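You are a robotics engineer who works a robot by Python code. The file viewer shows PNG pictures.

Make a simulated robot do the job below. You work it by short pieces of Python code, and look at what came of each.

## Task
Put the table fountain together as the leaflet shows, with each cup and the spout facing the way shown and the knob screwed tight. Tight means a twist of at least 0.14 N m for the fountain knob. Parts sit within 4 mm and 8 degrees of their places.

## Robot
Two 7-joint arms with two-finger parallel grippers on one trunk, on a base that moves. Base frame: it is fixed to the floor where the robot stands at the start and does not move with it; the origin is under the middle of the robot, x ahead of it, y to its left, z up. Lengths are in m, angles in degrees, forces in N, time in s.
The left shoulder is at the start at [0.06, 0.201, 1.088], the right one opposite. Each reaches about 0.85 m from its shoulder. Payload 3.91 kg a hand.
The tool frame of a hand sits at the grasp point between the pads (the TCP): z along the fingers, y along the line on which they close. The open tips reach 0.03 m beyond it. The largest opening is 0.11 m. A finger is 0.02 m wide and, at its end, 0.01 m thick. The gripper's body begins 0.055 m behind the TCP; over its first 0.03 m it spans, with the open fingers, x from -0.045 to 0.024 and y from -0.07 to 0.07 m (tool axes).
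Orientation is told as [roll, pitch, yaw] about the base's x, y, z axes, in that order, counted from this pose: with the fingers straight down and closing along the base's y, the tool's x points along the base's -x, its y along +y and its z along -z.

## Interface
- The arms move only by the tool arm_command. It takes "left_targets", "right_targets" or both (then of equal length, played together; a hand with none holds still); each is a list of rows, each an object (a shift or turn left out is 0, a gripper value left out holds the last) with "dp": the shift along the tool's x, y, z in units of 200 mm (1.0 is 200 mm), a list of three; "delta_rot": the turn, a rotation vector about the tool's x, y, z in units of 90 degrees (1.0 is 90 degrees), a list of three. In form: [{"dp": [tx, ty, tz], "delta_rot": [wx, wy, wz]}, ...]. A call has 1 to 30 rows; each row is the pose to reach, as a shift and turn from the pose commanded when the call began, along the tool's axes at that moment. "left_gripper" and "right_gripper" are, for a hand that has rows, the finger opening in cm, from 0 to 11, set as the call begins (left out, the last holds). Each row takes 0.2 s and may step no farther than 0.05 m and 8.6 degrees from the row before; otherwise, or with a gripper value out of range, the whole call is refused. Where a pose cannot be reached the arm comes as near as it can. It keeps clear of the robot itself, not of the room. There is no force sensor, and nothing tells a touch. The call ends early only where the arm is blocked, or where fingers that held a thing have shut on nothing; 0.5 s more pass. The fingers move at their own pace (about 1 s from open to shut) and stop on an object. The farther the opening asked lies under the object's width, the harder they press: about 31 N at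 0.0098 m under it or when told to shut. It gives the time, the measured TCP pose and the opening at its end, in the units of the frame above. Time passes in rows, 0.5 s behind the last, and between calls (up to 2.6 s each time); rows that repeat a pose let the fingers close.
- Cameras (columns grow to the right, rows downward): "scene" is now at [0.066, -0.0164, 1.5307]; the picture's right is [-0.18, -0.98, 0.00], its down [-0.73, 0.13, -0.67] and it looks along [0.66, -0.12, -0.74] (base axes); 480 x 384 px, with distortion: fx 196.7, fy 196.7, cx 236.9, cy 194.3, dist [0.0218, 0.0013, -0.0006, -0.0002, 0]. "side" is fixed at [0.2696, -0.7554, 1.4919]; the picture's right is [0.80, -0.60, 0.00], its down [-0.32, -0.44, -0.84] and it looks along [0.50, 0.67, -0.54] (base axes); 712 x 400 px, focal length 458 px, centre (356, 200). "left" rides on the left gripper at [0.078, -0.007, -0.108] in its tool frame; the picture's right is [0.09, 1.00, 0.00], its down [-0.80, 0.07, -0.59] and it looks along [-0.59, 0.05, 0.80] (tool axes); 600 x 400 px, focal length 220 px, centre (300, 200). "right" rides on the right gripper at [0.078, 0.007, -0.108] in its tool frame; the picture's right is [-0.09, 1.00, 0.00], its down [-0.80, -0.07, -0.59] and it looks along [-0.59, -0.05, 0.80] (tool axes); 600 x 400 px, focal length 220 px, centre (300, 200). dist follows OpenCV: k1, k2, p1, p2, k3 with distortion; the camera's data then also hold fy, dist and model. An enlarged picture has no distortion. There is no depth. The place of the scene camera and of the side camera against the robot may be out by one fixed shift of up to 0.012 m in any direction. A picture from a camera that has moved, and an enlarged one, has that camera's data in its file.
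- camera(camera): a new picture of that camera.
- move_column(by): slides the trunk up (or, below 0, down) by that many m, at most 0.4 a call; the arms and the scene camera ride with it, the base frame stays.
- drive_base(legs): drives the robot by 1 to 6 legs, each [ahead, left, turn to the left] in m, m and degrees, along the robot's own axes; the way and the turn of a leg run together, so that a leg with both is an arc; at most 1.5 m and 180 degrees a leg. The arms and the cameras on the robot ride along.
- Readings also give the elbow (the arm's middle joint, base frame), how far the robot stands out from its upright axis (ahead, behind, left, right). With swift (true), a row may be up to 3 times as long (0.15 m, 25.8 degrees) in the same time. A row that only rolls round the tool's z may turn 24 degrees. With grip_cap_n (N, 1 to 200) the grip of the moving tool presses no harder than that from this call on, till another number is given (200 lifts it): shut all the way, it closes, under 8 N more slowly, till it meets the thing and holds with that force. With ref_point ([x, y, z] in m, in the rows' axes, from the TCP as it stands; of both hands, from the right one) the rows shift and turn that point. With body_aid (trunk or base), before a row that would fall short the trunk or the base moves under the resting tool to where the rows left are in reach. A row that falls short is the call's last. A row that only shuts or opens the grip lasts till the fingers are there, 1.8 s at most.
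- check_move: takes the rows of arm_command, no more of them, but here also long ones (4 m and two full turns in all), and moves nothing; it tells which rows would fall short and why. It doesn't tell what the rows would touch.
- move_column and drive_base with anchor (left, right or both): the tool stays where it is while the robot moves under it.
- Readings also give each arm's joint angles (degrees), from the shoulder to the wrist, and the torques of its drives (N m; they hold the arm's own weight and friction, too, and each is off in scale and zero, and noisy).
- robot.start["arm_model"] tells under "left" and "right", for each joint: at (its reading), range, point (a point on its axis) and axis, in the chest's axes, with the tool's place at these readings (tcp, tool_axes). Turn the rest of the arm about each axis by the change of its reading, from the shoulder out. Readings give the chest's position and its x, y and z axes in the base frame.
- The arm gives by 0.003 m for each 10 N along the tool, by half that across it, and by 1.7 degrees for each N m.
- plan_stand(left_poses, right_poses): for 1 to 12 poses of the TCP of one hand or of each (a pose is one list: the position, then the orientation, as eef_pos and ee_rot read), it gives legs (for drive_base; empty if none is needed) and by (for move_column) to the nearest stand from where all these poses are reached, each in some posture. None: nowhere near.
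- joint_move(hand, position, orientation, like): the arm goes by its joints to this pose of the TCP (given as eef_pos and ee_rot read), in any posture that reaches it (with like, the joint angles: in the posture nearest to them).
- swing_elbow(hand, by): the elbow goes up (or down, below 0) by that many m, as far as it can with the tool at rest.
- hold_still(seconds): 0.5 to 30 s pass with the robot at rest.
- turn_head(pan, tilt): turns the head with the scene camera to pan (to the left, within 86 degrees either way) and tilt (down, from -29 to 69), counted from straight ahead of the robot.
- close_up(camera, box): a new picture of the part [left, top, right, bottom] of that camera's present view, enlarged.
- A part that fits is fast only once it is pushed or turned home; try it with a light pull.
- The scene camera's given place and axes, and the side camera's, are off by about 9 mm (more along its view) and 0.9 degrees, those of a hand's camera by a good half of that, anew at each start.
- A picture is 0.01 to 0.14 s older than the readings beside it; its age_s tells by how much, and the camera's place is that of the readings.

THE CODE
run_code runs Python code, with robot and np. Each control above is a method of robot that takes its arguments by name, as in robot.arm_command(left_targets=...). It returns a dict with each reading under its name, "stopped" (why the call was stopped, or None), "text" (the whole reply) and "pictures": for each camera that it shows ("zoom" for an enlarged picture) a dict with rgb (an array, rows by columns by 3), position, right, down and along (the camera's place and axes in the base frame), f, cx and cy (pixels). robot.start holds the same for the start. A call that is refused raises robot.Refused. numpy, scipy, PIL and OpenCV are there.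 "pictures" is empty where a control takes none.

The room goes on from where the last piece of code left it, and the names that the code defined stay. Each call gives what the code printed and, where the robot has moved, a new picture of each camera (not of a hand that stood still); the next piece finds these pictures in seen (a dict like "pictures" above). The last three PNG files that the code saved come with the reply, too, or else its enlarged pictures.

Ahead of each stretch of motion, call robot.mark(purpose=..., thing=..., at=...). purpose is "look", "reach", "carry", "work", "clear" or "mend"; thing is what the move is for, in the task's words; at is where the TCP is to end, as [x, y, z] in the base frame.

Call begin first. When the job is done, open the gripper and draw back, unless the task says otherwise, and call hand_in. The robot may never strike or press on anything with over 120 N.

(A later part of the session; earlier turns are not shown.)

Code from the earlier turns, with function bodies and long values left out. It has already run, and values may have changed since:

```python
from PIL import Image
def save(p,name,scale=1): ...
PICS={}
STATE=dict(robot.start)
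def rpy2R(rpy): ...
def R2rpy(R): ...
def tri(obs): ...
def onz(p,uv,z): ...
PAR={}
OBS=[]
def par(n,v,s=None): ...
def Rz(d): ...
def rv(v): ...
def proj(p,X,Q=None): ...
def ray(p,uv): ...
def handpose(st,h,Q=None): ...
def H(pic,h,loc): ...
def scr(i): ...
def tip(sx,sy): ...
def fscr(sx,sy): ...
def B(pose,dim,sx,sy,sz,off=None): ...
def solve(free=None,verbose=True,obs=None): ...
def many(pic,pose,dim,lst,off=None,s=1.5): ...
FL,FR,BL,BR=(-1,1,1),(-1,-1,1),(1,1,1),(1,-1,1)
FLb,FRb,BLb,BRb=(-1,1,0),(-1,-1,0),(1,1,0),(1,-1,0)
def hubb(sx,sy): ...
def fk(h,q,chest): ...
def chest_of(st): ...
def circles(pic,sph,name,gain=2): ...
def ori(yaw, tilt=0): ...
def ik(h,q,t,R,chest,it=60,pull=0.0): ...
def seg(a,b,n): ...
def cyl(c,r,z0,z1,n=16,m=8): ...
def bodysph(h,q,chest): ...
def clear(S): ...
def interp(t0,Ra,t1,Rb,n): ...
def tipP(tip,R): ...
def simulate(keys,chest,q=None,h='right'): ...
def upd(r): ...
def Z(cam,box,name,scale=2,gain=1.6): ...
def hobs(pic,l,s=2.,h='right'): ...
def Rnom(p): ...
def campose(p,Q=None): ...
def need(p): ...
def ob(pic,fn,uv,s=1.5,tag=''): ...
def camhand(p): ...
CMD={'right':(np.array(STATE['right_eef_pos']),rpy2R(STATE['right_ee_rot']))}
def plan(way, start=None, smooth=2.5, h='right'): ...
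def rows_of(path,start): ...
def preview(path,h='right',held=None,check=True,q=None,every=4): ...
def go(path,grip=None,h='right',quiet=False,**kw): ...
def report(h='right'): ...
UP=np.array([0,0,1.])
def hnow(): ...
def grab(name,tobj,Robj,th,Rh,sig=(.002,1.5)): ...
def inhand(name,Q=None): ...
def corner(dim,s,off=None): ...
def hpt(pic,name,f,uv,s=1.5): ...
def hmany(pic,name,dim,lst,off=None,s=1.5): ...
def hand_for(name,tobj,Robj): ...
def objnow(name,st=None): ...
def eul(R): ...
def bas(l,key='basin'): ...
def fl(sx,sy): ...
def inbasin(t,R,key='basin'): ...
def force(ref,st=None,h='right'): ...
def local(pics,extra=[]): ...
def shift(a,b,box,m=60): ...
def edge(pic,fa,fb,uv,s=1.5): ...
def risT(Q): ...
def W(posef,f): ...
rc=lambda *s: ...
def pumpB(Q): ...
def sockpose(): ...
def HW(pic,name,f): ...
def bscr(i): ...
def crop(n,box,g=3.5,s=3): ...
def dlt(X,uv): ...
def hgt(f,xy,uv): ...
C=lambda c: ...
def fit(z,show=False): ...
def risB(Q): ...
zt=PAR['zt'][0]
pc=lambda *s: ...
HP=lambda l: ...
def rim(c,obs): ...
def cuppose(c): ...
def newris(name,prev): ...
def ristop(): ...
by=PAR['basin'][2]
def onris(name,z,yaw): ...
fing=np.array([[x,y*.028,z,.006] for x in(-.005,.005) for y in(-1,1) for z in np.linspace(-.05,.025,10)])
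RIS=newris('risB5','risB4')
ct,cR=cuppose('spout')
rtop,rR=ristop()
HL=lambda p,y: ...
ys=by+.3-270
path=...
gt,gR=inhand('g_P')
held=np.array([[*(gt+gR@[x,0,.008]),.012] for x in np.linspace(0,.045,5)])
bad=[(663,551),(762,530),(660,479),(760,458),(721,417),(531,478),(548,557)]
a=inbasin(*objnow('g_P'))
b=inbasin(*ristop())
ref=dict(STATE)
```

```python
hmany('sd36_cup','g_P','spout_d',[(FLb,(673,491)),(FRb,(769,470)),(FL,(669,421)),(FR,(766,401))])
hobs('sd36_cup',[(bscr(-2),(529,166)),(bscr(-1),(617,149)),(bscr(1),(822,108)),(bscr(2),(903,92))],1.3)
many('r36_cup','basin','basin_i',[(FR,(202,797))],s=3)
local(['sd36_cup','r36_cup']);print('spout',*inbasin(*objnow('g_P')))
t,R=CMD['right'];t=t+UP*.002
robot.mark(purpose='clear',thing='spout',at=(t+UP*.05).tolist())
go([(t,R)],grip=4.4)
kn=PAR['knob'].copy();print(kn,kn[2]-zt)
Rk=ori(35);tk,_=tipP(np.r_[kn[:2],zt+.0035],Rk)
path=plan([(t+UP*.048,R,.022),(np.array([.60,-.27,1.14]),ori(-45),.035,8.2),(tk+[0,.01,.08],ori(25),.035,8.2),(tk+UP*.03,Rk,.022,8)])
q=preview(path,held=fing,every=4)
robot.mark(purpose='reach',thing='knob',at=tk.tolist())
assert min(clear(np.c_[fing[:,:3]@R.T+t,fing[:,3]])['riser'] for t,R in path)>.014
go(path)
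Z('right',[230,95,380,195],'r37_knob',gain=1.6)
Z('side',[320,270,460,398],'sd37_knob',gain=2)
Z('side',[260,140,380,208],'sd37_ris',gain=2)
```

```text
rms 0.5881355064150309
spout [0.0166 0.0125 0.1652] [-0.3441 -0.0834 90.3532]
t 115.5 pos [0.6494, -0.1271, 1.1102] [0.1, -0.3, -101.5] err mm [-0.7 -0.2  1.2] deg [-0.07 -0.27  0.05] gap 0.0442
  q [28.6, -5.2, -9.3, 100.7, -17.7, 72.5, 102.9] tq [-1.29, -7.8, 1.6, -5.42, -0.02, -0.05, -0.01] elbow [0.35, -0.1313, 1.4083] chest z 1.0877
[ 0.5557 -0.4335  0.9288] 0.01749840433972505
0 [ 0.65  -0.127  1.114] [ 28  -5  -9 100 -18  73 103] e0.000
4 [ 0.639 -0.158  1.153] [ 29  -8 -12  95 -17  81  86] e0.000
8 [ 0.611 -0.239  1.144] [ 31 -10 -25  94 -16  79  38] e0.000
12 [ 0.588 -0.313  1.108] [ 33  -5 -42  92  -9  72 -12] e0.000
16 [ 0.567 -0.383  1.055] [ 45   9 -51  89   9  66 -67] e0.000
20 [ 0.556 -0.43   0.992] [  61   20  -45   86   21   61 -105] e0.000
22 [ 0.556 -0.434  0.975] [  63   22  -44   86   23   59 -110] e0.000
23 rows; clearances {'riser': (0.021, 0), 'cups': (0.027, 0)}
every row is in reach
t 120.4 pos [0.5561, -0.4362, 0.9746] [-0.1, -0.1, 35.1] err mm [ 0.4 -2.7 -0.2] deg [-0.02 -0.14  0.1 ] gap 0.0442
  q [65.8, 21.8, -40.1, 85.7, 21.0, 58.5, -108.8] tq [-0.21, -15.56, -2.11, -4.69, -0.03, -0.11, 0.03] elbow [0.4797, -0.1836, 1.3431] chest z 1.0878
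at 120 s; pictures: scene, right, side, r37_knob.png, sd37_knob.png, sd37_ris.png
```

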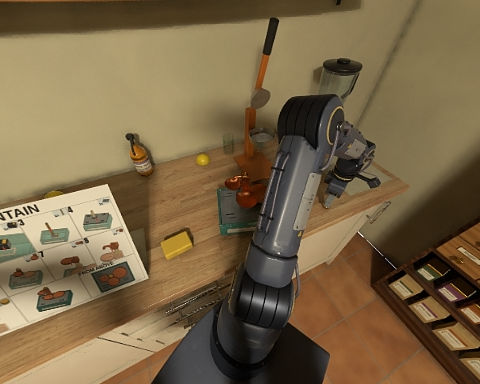

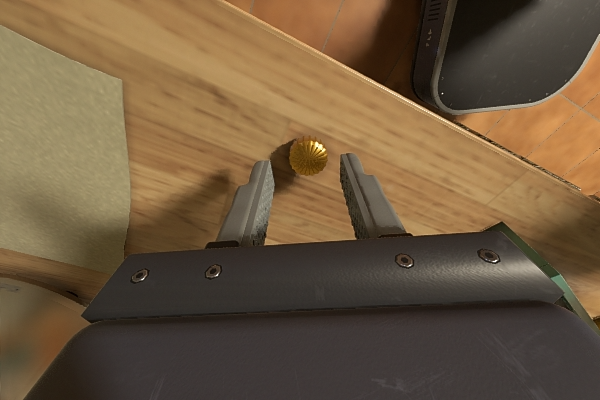

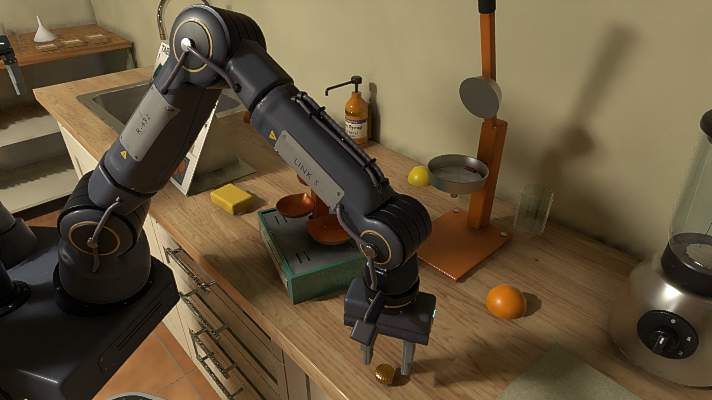

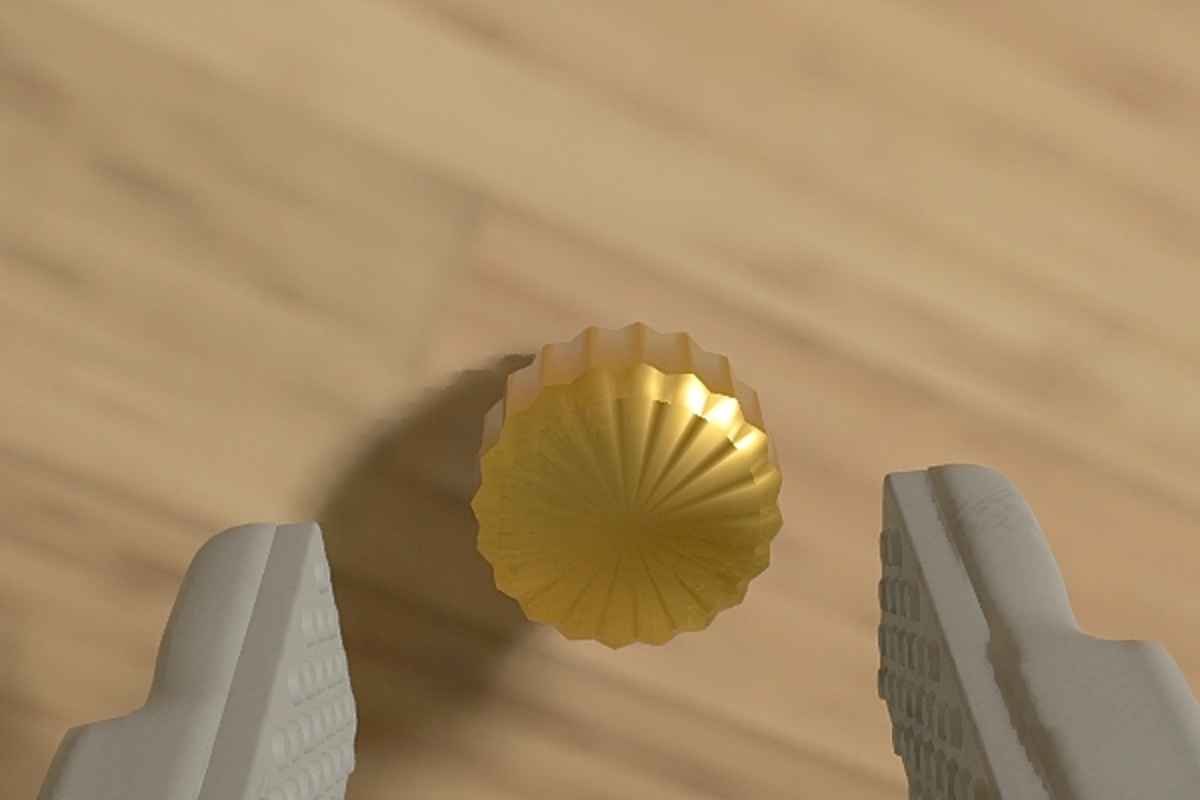

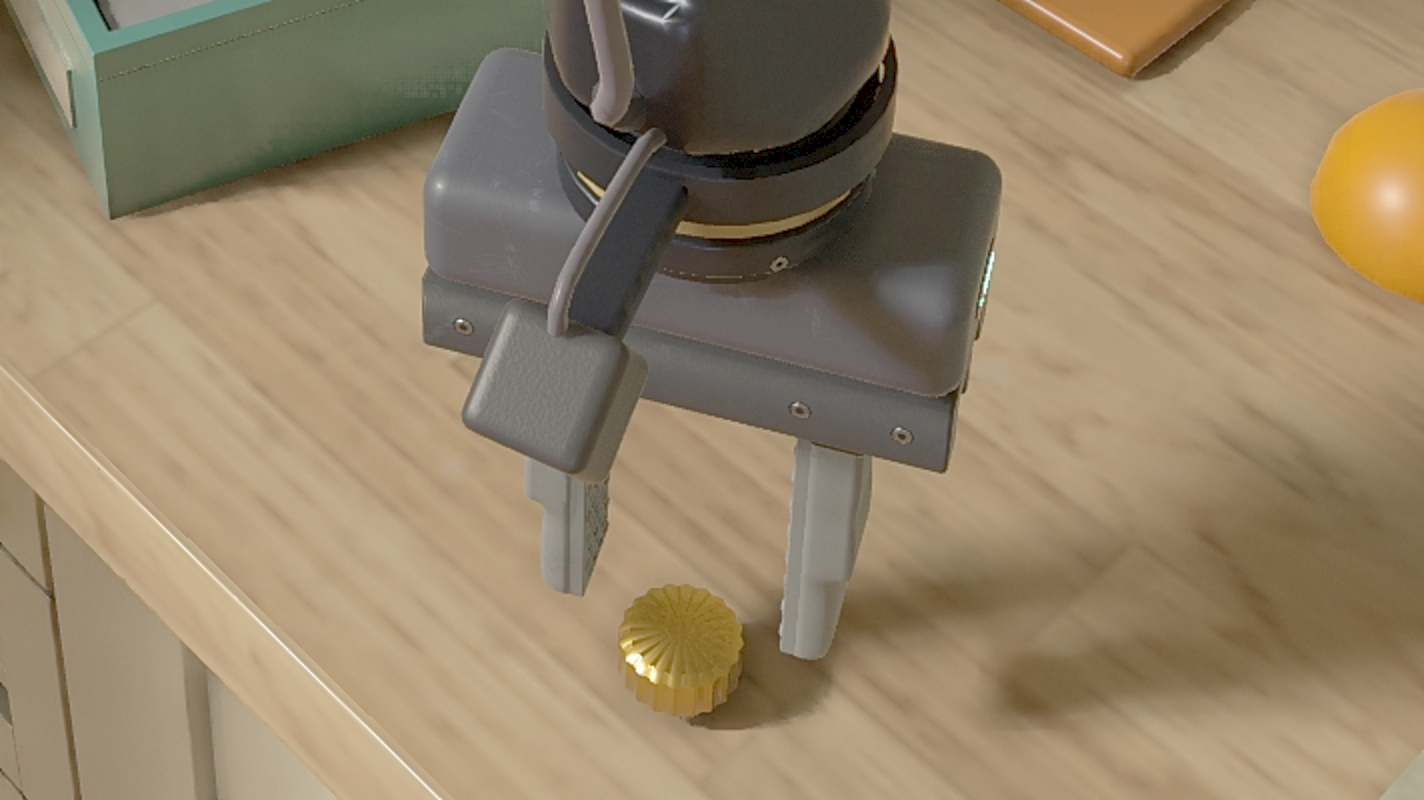

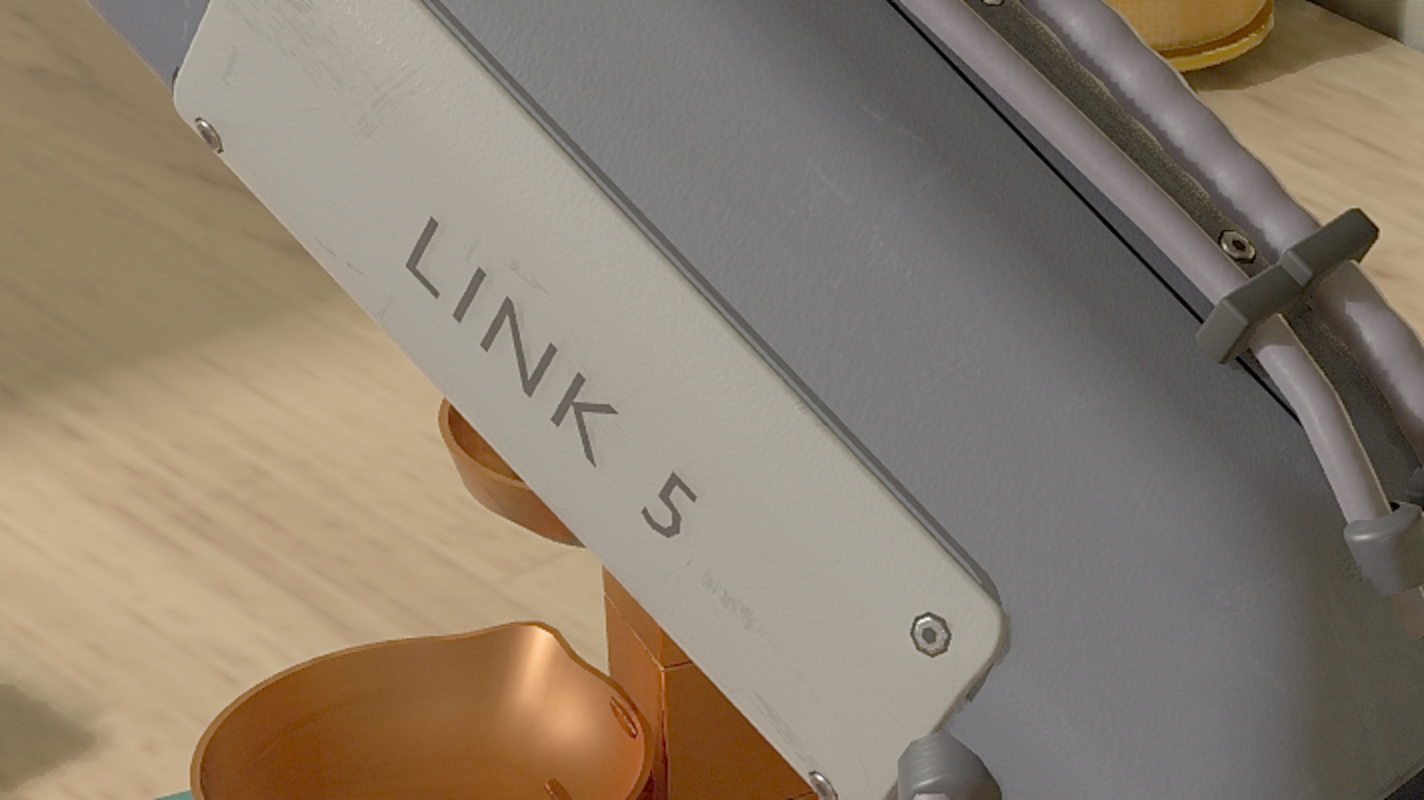

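```python
par('kn_d',[.014,.015,.002]);par('kn_ph',[0.])
def ridge(i,lev): return lambda Q:np.array([Q['kn_d'][0]*np.cos(np.radians(18*i)),Q['kn_d'][0]*np.sin(np.radians(18*i)),Q['kn_d'][lev]])
def knT(Q): return np.r_[Q['knob'][:2],Q['zt']],Rz(Q['kn_ph'][0])
up37=[(641,364),(693,374),(737,398),(767,435),(781,478),(782,523),(769,565),(743,602),(707,630),(663,645),(616,649),(570,639),(528,618),(497,587),(477,548),(471,504),(479,459),(503,418),(541,387),(589,368)]
lo37=[(640,321),(686,333),(726,356),(590,326),(546,344),(509,374)]
up8=[(522,174),(590,177),(657,201),(712,248),(752,305),(771,374),(771,443),(751,505),(712,558),(660,597),(595,615),(529,612),(463,589),(407,546),(366,488),(346,422),(344,354),(364,289),(402,232),(457,193)]
def angs(pic,l,z,c=None):
    P=np.array([onz(pic,uv,zt+z) for uv in l]);c=P.mean(0) if c is None else c;return np.degrees(np.arctan2(P[:,1]-c[1],P[:,0]-c[0])),c
a37,c37=angs('r37_knob',up37,.015);a8,_=angs('r8_knob',up8,.015)
ph=np.degrees(np.angle(np.exp(1j*np.radians(a37*20)).mean()))/20;PAR['kn_ph'][0]=ph;n0=len(OBS)
for pic,l,a in [('r37_knob',up37,a37),('r8_knob',up8,a8)]:
    for uv,x in zip(l,a): ob(pic,W(knT,ridge(round((x-ph)/18),1)),uv,2)
for uv,j in zip(lo37,[0,1,2,19,18,17]): ob('r37_knob',W(knT,ridge(round((a37[j]-ph)/18),2)),uv,2)
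ob('r37_knob',lambda Q:Q['knob'],(629,524),2)
hobs('sd37_knob',[(scr(2),(463,326)),(scr(-1),(800,410)),(scr(-2),(902,436)),(tip(1,1),(584,596))],1.3)
solve(['h_right_120.4','knob','kn_d','kn_ph']);CMD['right']=hnow();print(PAR['knob'][2]-zt)
```

```text
knob [ 0.5561 -0.4334  0.9293] +- [0.0001 0.     0.0004]
kn_d [0.0143 0.0161 0.0061] +- [0.     0.0003 0.0004]
kn_ph [8.0662] +- [0.1076]
rms 0.5969859909430317
  bad sd18_plate [270. 296.] [ 2.5183 -3.346 ]
  bad sd18_plate [649. 348.] [-0.7578  4.029 ]
  bad sd31_cup [635. 507.] [-0.5296 -4.2473]
  bad r35_cup [667. 571.] [ 4.851  -3.2362]
true hand [ 0.5571 -0.4354  0.9745] [-0.0232 -0.0575 35.0799] minus cmd mm [ 1.5 -1.8 -0.3] [ 0.01 -0.06  0.08]
0.01802529029412958
at 120 s; pictures: none, as the robot has not moved
```

```python
import inspect
print(CMD['right'], PAR['knob'], PAR['kn_d'], PAR['stud'], ristop())
print({k:v for k,v in STATE.items() if k not in('pictures','text')})
```

```text
(array([ 0.5571, -0.4354,  0.9745]), array([[-0.8184, -0.5747,  0.0011],
       [-0.5747,  0.8184,  0.0002],
       [-0.001 , -0.0004, -1.    ]])) [ 0.5561 -0.4334  0.9293] [0.0143 0.0161 0.0061] [0.1704] (array([ 0.6503, -0.1264,  1.0932]), array([[ 0.9797,  0.2001,  0.0103],
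       [-0.2001,  0.9798,  0.0028],
       [-0.0095, -0.0049,  0.9999]]))
{'stopped': None, 'clock': 120.4, 'left_eef_pos': [0.2319, 0.6435, 1.1406], 'left_ee_rot': [0.0, 0.1, 35.8], 'left_finger_gap': 0.1101, 'left_joint angles': [16.2, 5.7, 0.1, 89.0, -19.5, 80.1, -13.6], 'left_joint torques': [-2.98, -8.59, 1.82, -6.01, 0.02, -0.06, 0.02], 'left_elbow': [0.0305, 0.4131, 1.3992], 'right_eef_pos': [0.5561, -0.4362, 0.9746], 'right_ee_rot': [-0.1, -0.1, 35.1], 'right_finger_gap': 0.0442, 'right_joint angles': [65.8, 21.8, -40.1, 85.7, 21.0, 58.5, -108.8], 'right_joint torques': [-0.21, -15.56, -2.11, -4.69, -0.03, -0.11, 0.03], 'right_elbow': [0.4797, -0.1836, 1.3431], 'trunk travel left (down, up)': [-0.532, 0.058], 'robot x, y, heading': [0.1473, 0.0928, 35.9], 'stands out': [0.437, 0.287, 0.467, 0.725], 'chest position': [0.1456, 0.0926, 1.0878], 'chest axes': [[0.8114, 0.5845, -0.0008], [-0.5845, 0.8114, 0.0007], [0.001, -0.0001, 1.0]], 'head pan, tilt': [-54.0, 48.0], 'arm_model': {'left': {'at': array([ 16.23,   5.68,   0.05,  89.09, -19.54,  80.01, -13.64]), 'range': array([[-129.,  129.],
       [ -84.,  118.],
       [-147.,  147.],
       [   2.,  152.],
       [-164.,  164.],
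       [-115.,  115.],
       [-172.,  172.]]), 'point': array([[ 0.0589,  0.146 , -0.1509],
       [ 0.0587,  0.2011,  0.0003],
       [ 0.0682,  0.2383,  0.0942],
       [ 0.0905,  0.3252,  0.3132],
       [ 0.186 ,  0.3484,  0.296 ],
       [ 0.3891,  0.3977,  0.2594],
       [ 0.3892,  0.3977,  0.1894]]), 'axis': array([[-0.0011,  0.3427,  0.9395],
       [-0.2791,  0.902 , -0.3293],
       [-0.094 , -0.367 , -0.9255],
       [-0.2783,  0.9022, -0.3295],
       [-0.9573, -0.2323,  0.1723],
       [-0.2358,  0.9718,  0.    ],
       [-0.0011, -0.0003,  1.    ]]), 'slides': [False, False, False, False, False, False, False], 'tcp': array([0.3894, 0.3977, 0.0544]), 'tool_axes': array([[-1.    ,  0.    , -0.0011],
       [ 0.    ,  1.    ,  0.0003],
       [ 0.0011,  0.0003, -1.    ]])}, 'right': {'at': array([  4.99,   1.19,  17.08,  94.81, -19.95,  88.45,  13.53]), 'range': array([[-129.,  129.],
       [ -84.,  118.],
       [-147.,  147.],
       [   2.,  152.],
       [-164.,  164.],
       [-115.,  115.],
       [-172.,  172.]]), 'point': array([[ 0.0589, -0.1465, -0.1509],
       [ 0.0587, -0.2017,  0.0002],
       [ 0.0607, -0.2366,  0.0954],
       [ 0.0653, -0.3182,  0.3175],
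       [ 0.1624, -0.2951,  0.315 ],
       [ 0.3687, -0.2459,  0.3098],
       [ 0.3689, -0.2459,  0.2398]]), 'axis': array([[ 0.0011,  0.3431, -0.9393],
       [ 0.0865,  0.9357,  0.3419],
       [ 0.0196, -0.3448,  0.9385],
       [-0.2098,  0.9164,  0.341 ],
       [ 0.9725,  0.2317, -0.0245],
       [-0.2318,  0.9728, -0.0001],
       [ 0.0025,  0.0005, -1.    ]]), 'slides': [False, False, False, False, False, False, False], 'tcp': array([ 0.3692, -0.2458,  0.1048]), 'tool_axes': array([[-1.    ,  0.0023, -0.0025],
       [ 0.0023,  1.    ,  0.0005],
       [ 0.0025,  0.0005, -1.    ]])}}, "right joints allow a turn about the tool's z of": [310.0, -70.0]}
at 120 s; pictures: none, as the robot has not moved
```

```python
print(list(PICS)[-12:])
Z('right',[150,80,450,330],'kchk_r')
Z('side',[245,95,395,205],'kchk_s')
Z('scene',[205,135,285,199],'kchk_c')
```

```text
['sd33_cup', 'sd33_ris', 'r34_cup', 'sd34_cup', 'r35_cup', 'sd35_cup', 'sc35_cup', 'sd36_cup', 'r36_cup', 'r37_knob', 'sd37_knob', 'sd37_ris']
at 120 s; pictures: kchk_r.png, kchk_s.png, kchk_c.png
```

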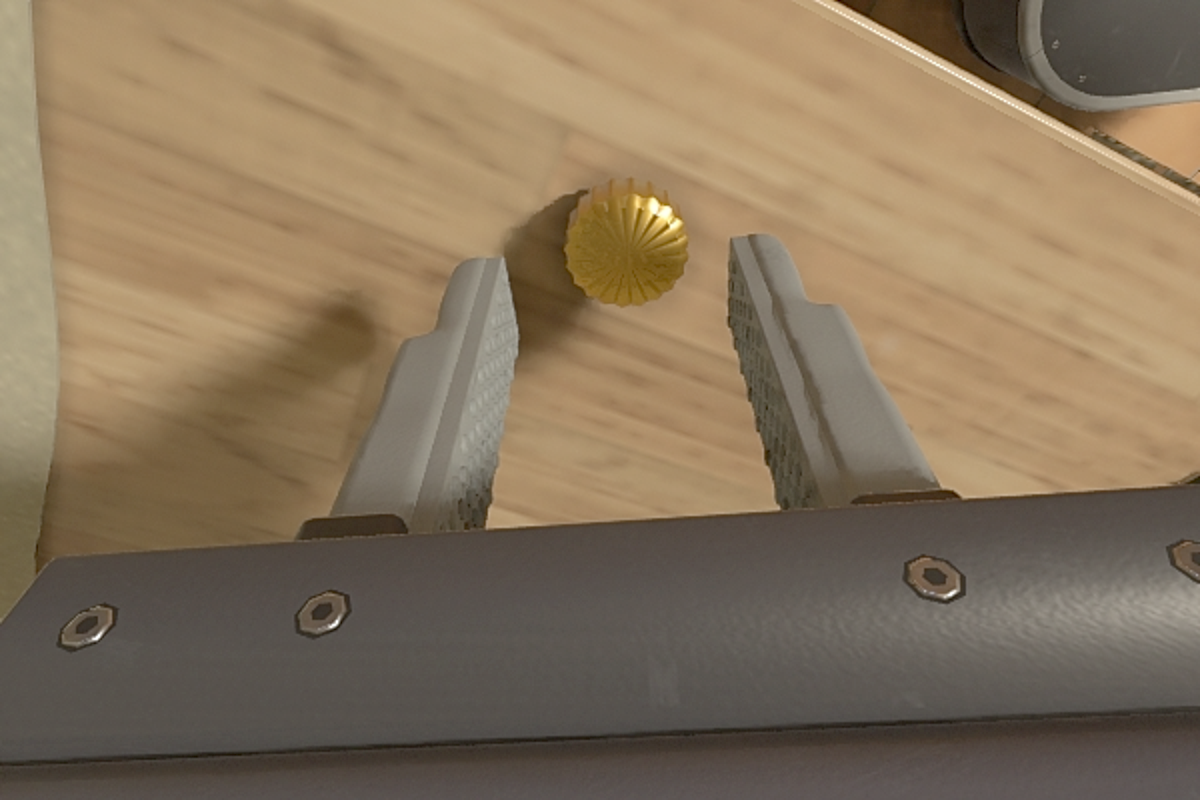

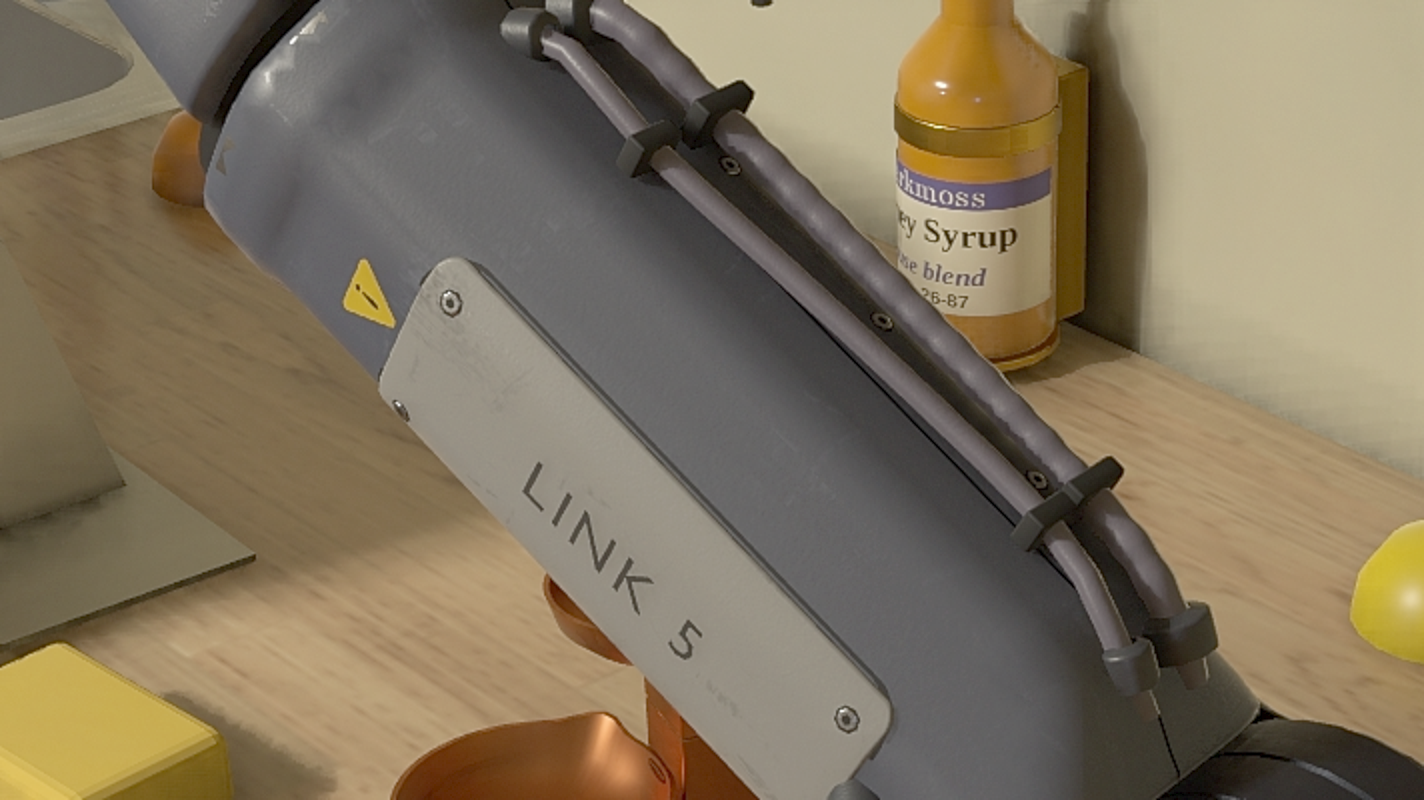

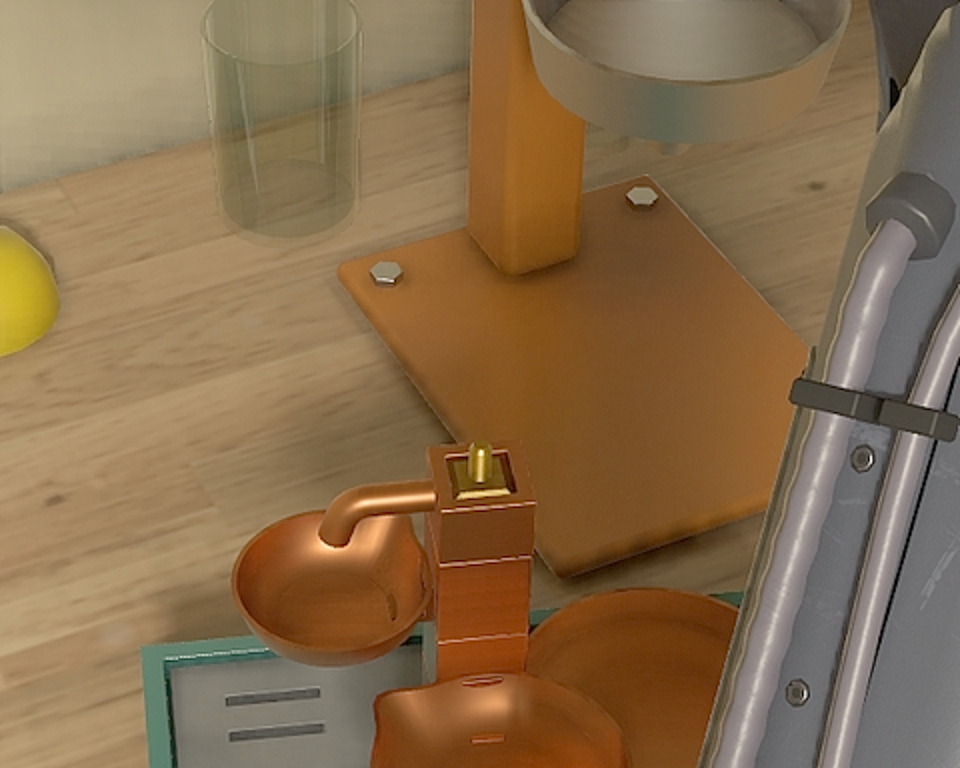

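```python
for n in ['sd1_leaf','l_leaf','sd37_knob']:
    Image.open(n+'.png').save('v_'+n+'.png')
```

```text
at 120 s; pictures: v_sd1_leaf.png, v_l_leaf.png, v_sd37_knob.png
```

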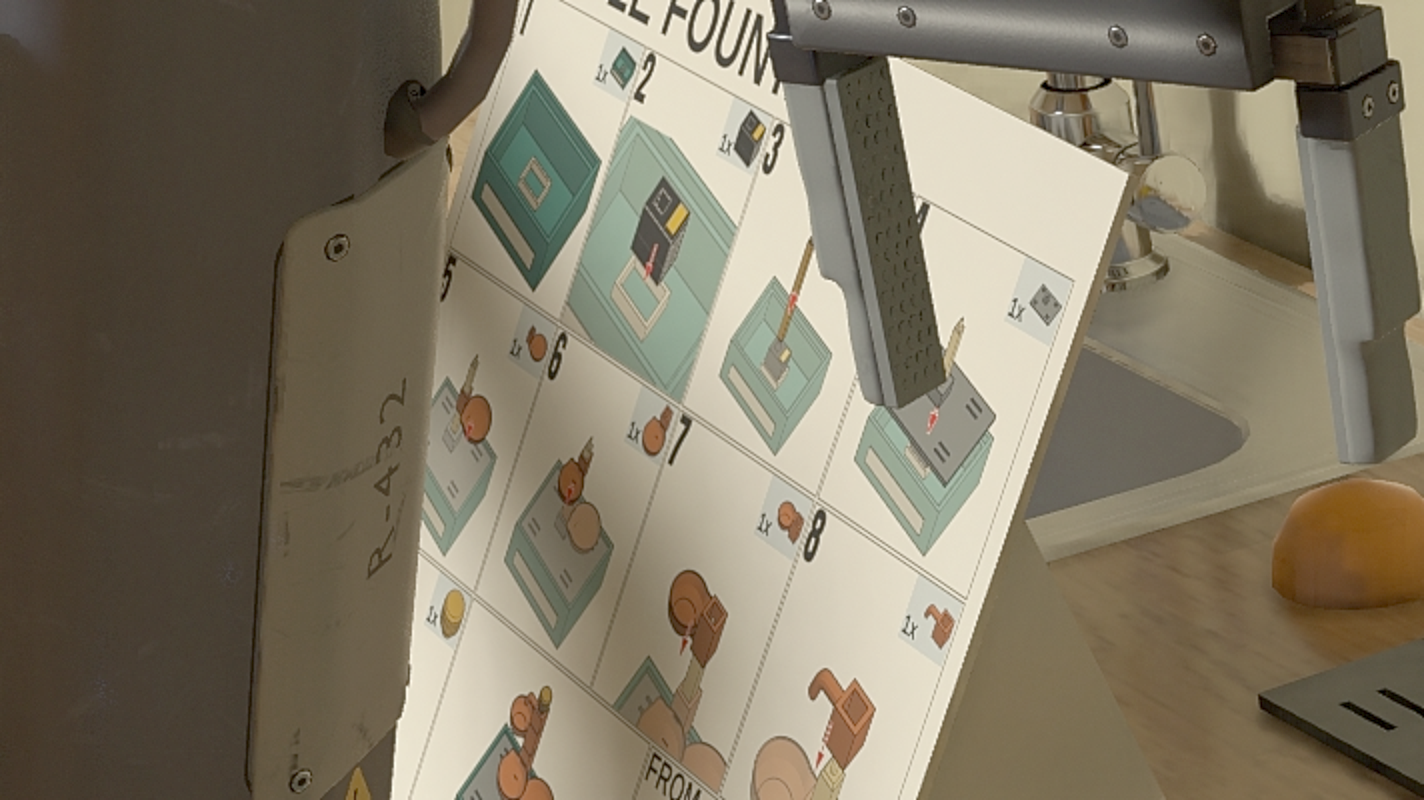

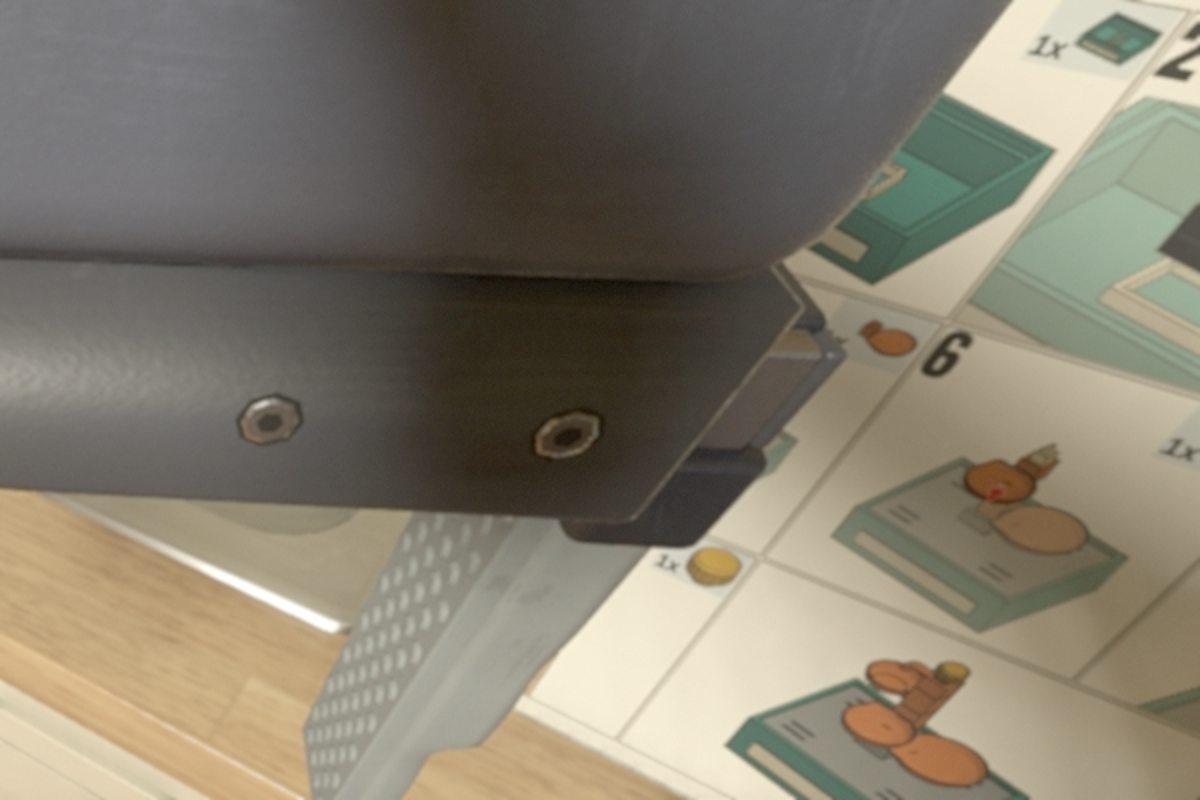

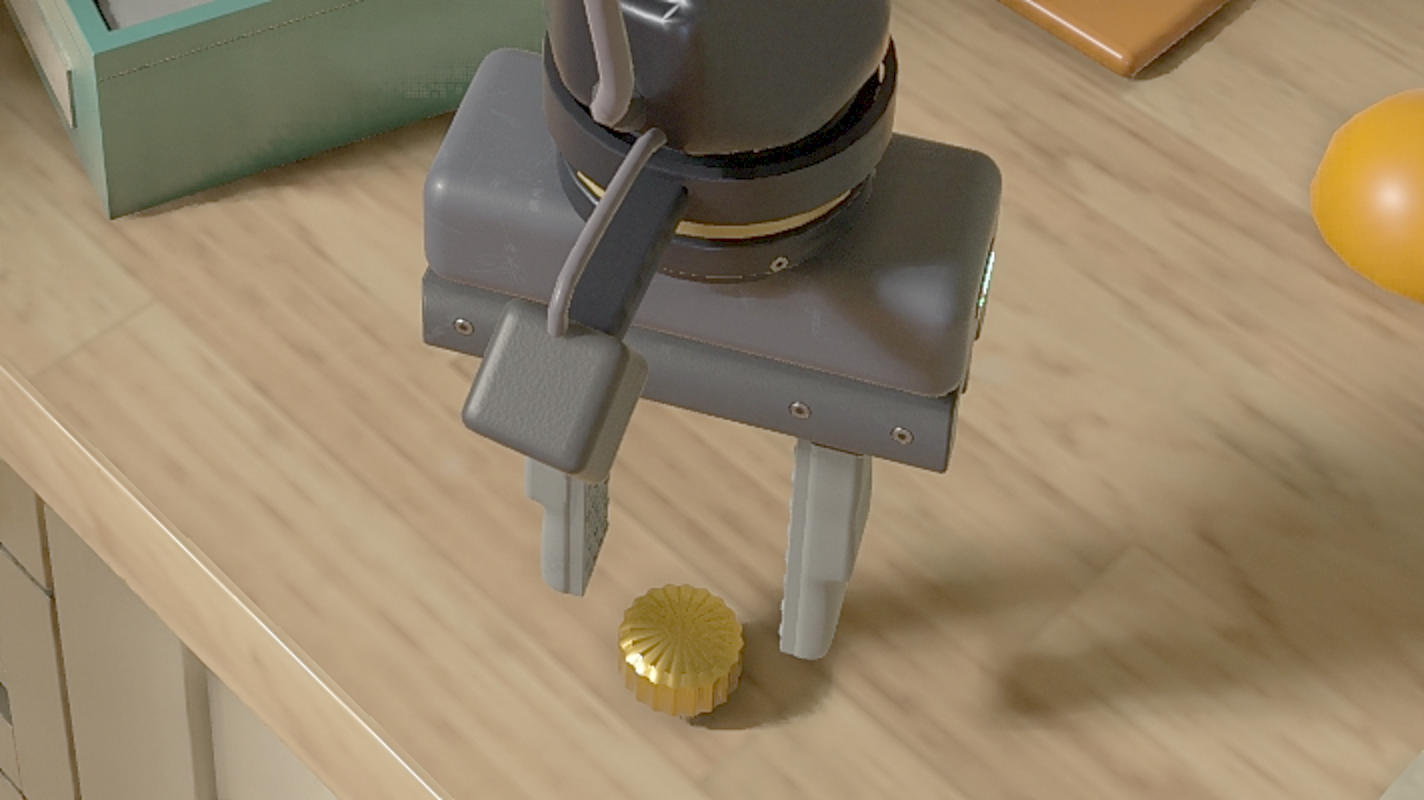

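```python
zt=PAR['zt'][0]
g=tipP([PAR['knob'][0],PAR['knob'][1],zt+.004],ori(35))
robot.mark(purpose='reach',thing='fountain knob',at=[float(v) for v in g[0]])
p=plan([(g[0],g[1],.012)],smooth=1.5)
preview(p)
go(p)
Z('right',[150,80,450,330],'r38_knob')
u=proj('side0',np.array([g[0]]))[0];print(u)
Z('side',[u[0]-80,u[1]-55,u[0]+80,u[1]+35],'sd38_knob')
```

```text
0 [ 0.557 -0.435  0.97 ] [  66   22  -40   86   21   58 -108] e0.000
3 [ 0.556 -0.433  0.945] [  67   25  -39   87   23   54 -110] e0.000
4 rows; clearances {}
every row is in reach
t 121.6 pos [0.5547, -0.4334, 0.9457] [-0.1, -0.1, 35.1] err mm [-1.4  0.   0.4] deg [-0.02 -0.14  0.1 ] gap 0.0442
  q [67.1, 24.3, -38.7, 87.8, 23.1, 54.4, -110.3] tq [-0.51, -15.0, -2.12, -4.45, -0.01, -0.11, 0.04] elbow [0.493, -0.1894, 1.3331] chest z 1.0878
[385.2858 363.3492]
at 122 s; pictures: scene, right, side, r38_knob.png, sd38_knob.png
```

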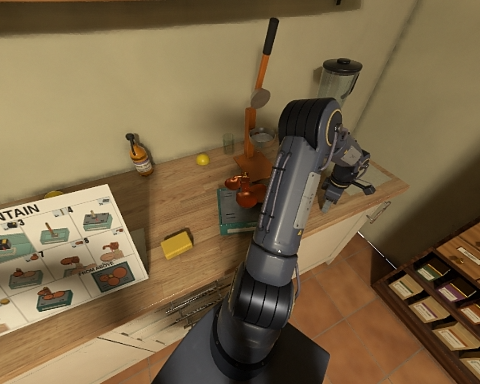

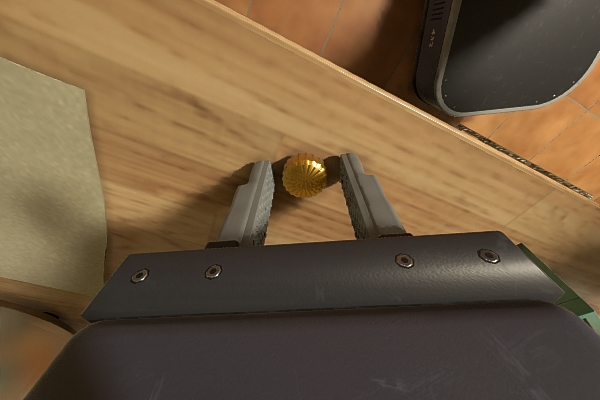

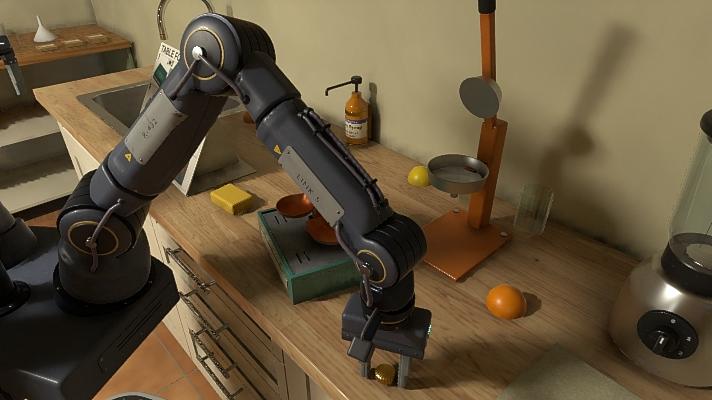

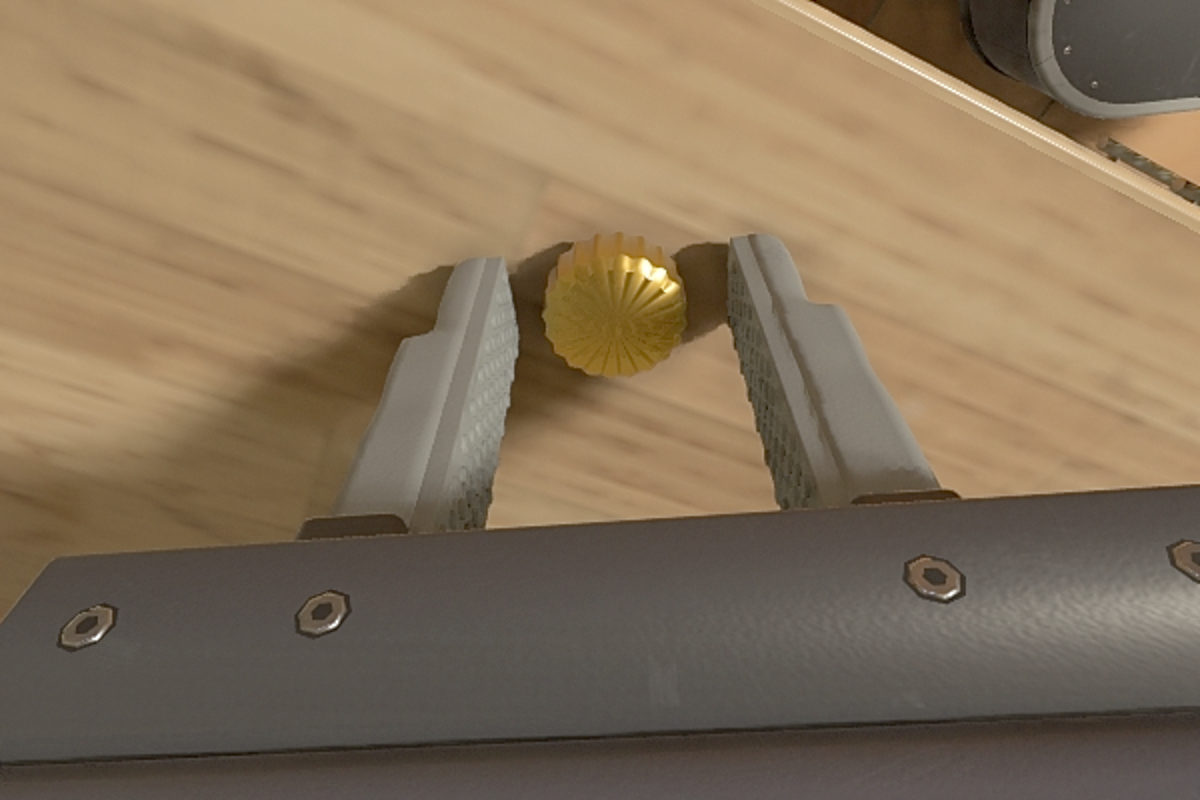

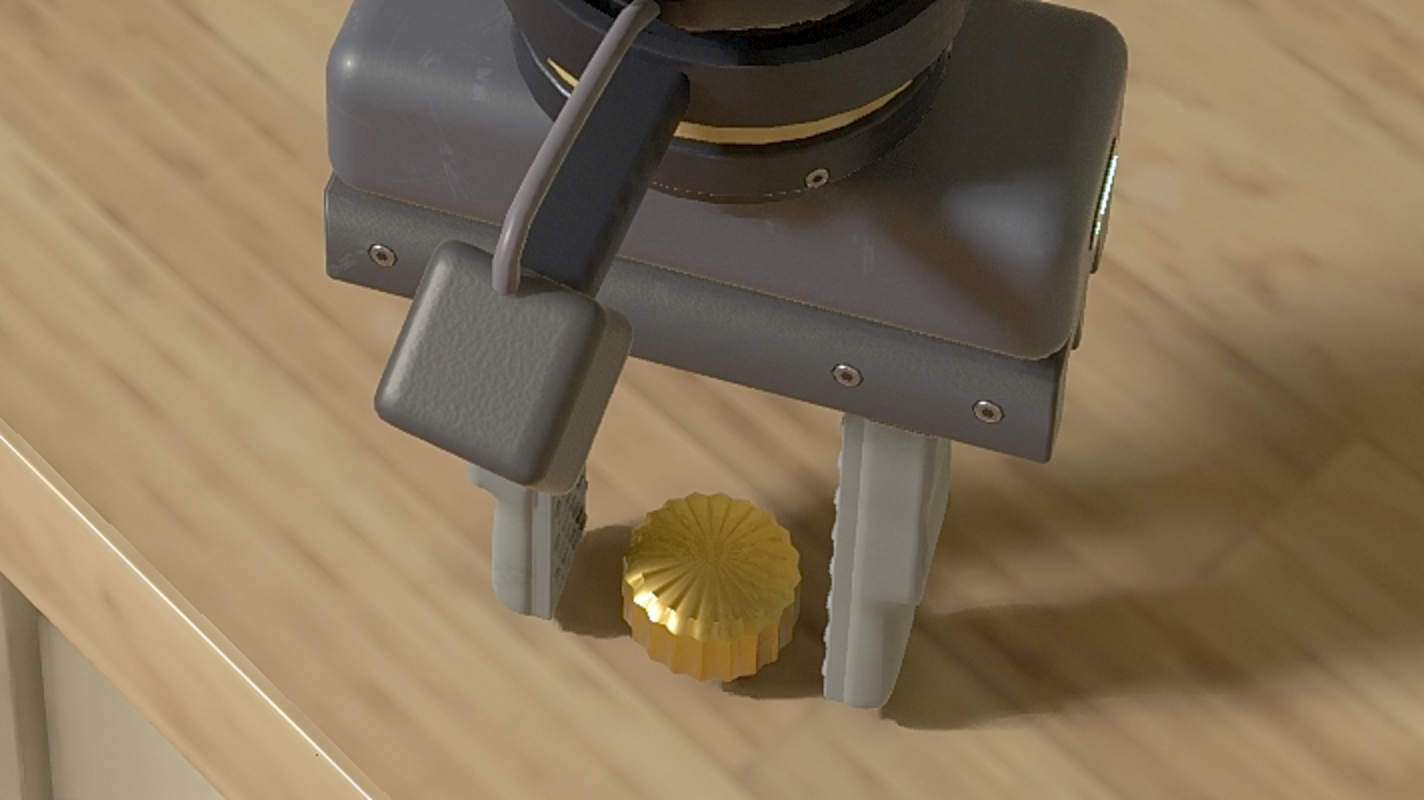

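```python
hobs('sd38_knob',[(scr(2),(382,255)),(scr(-1),(847,375)),(scr(-2),(988,411))],1.5)
for o in OBS[-3:]: print(proj(o[0],np.array([o[1](PAR)])),o[2])
for pic in ['r38_knob','sd38_knob']:
    t,R=knT(PAR)
    print(pic,'top',proj(pic,np.array([PAR['knob']])))
    print(np.c_[np.arange(20),proj(pic,np.array([t+R@ridge(i,1)(PAR) for i in range(20)])),proj(pic,np.array([t+R@ridge(i,2)(PAR) for i in range(20)]))].round())
def crop(pic,box,name,k=4,gain=1.6,pts=None):
    a=(255*(PICS[pic]['rgb']/255.)**(1/gain)).astype(np.uint8)
    im=Image.fromarray(a).crop(box).resize(((box[2]-box[0])*k,(box[3]-box[1])*k),Image.BICUBIC)
    if pts is not None:
        from PIL import ImageDraw
        d=ImageDraw.Draw(im)
        for u in proj(pic,np.array(pts)):
            x,y=(u[0]-box[0])*k,(u[1]-box[1])*k; d.ellipse([x-3,y-3,x+3,y+3],fill=(255,0,255))
    im.save(name+'.png')
t,R=knT(PAR);pts=[t+R@ridge(i,l)(PAR) for i in range(20) for l in (1,2)]+[PAR['knob']]
crop('r38_knob',(510,210,730,400),'c1',4,pts=pts);crop('sd38_knob',(600,470,830,700),'c2',4,pts=pts)
```

```text
[[381.6117 261.7332]] [382. 255.]
[[847.4262 381.5396]] [847. 375.]
[[988.8695 417.9185]] [988. 411.]
r38_knob top [[616.815 329.104]]
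[[  0. 590. 378. 591. 351.]
 [  1. 611. 382. 611. 355.]
 [  2. 633. 381. 631. 354.]
 [  3. 653. 374. 650. 347.]
 [  4. 670. 362. 666. 336.]
 [  5. 682. 346. 678. 320.]
 [  6. 689. 328. 684. 302.]
 [  7. 689. 308. 684. 283.]
 [  8. 681. 290. 676. 265.]
 [  9. 666. 274. 663. 250.]
 [ 10. 646. 263. 644. 239.]
 [ 11. 623. 258. 622. 235.]
 [ 12. 599. 260. 599. 237.]
 [ 13. 577. 268. 578. 245.]
 [ 14. 559. 282. 562. 258.]
 [ 15. 548. 300. 551. 276.]
 [ 16. 544. 320. 547. 294.]
 [ 17. 547. 339. 550. 313.]
 [ 18. 557. 356. 559. 330.]
 [ 19. 572. 369. 573. 343.]]
sd38_knob top [[711.189  556.2438]]
[[  0. 769. 511. 767. 551.]
 [  1. 746. 498. 744. 537.]
 [  2. 720. 491. 718. 530.]
 [  3. 693. 491. 691. 530.]
 [  4. 667. 498. 666. 537.]
 [  5. 646. 511. 644. 551.]
 [  6. 631. 530. 629. 569.]
 [  7. 623. 552. 622. 592.]
 [  8. 624. 576. 623. 615.]
 [  9. 633. 598. 632. 638.]
 [ 10. 651. 618. 649. 657.]
 [ 11. 674. 632. 672. 672.]
 [ 12. 701. 640. 699. 679.]
 [ 13. 729. 640. 727. 679.]
 [ 14. 756. 632. 753. 672.]
 [ 15. 777. 618. 775. 658.]
 [ 16. 792. 599. 790. 638.]
 [ 17. 799. 576. 796. 615.]
 [ 18. 797. 552. 794. 592.]
 [ 19. 787. 530. 784. 569.]]
at 122 s; pictures: c1.png, c2.png
```

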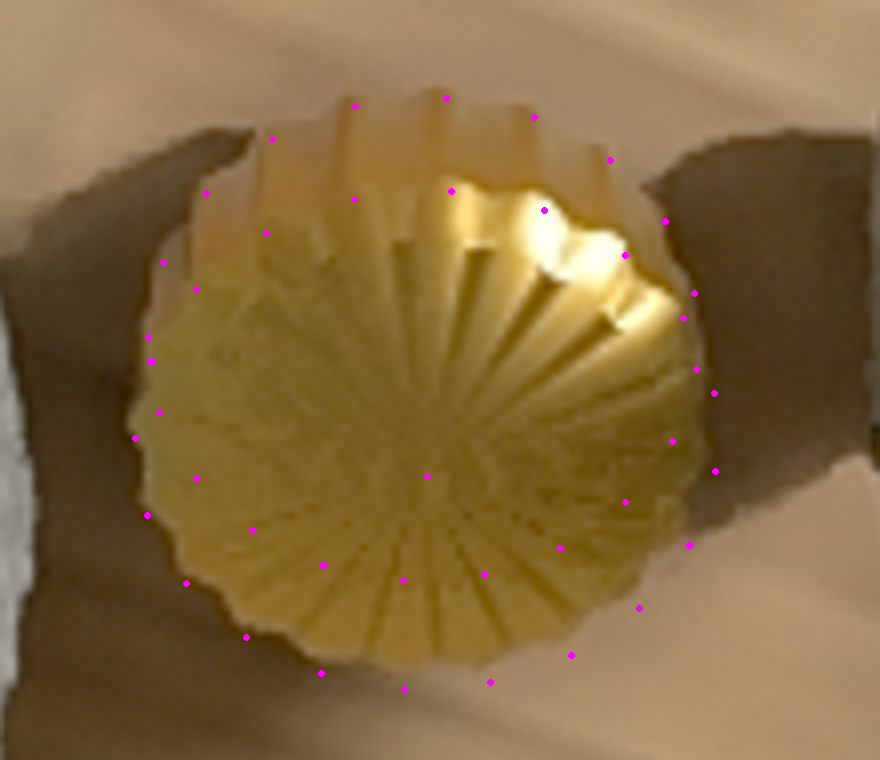

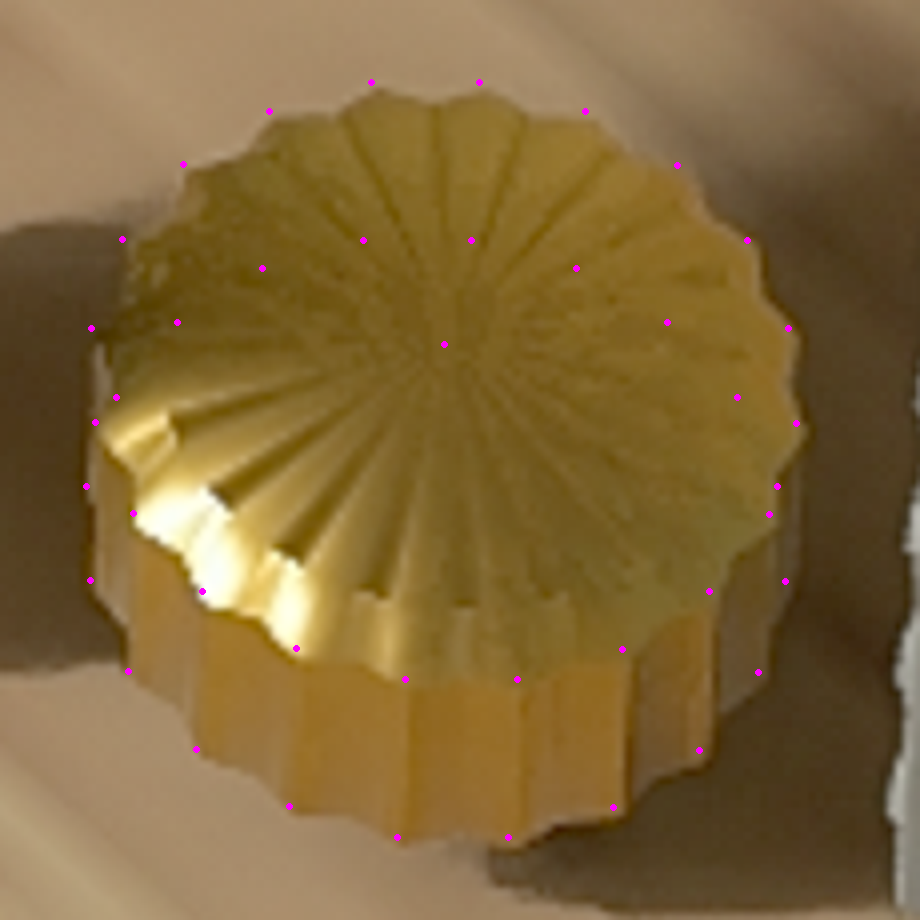

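```python
c=lambda x,y:(510+x/4,210+y/4)
for i,l,uv in [(12,2,c(348,94)),(11,2,c(438,87)),(10,2,c(526,104)),(9,2,c(603,147)),(11,1,c(445,176)),(16,1,c(127,420)),(17,1,c(140,497)),(0,1,c(314,656)),(1,1,c(398,670)),(2,1,c(484,664)),(3,1,c(562,638))]:
    ob('r38_knob',W(knT,ridge(i,l)),uv,1.5)
local(['r38_knob','sd38_knob'])
th,Rh=hnow()
print('knob base in hand',(knT(PAR)[0]-th)@Rh, 'ridge phase',PAR['kn_ph'])
```

```text
rms 0.3324955873388763
true hand [ 0.555  -0.4328  0.9463] [-0.0806 -0.0848 35.1066] minus cmd mm [-1.1  0.6  1. ] [-0.02 -0.12  0.11]
knob base in hand [-0.0005 -0.0011  0.035 ] ridge phase [8.0662]
at 122 s; pictures: none, as the robot has not moved
```

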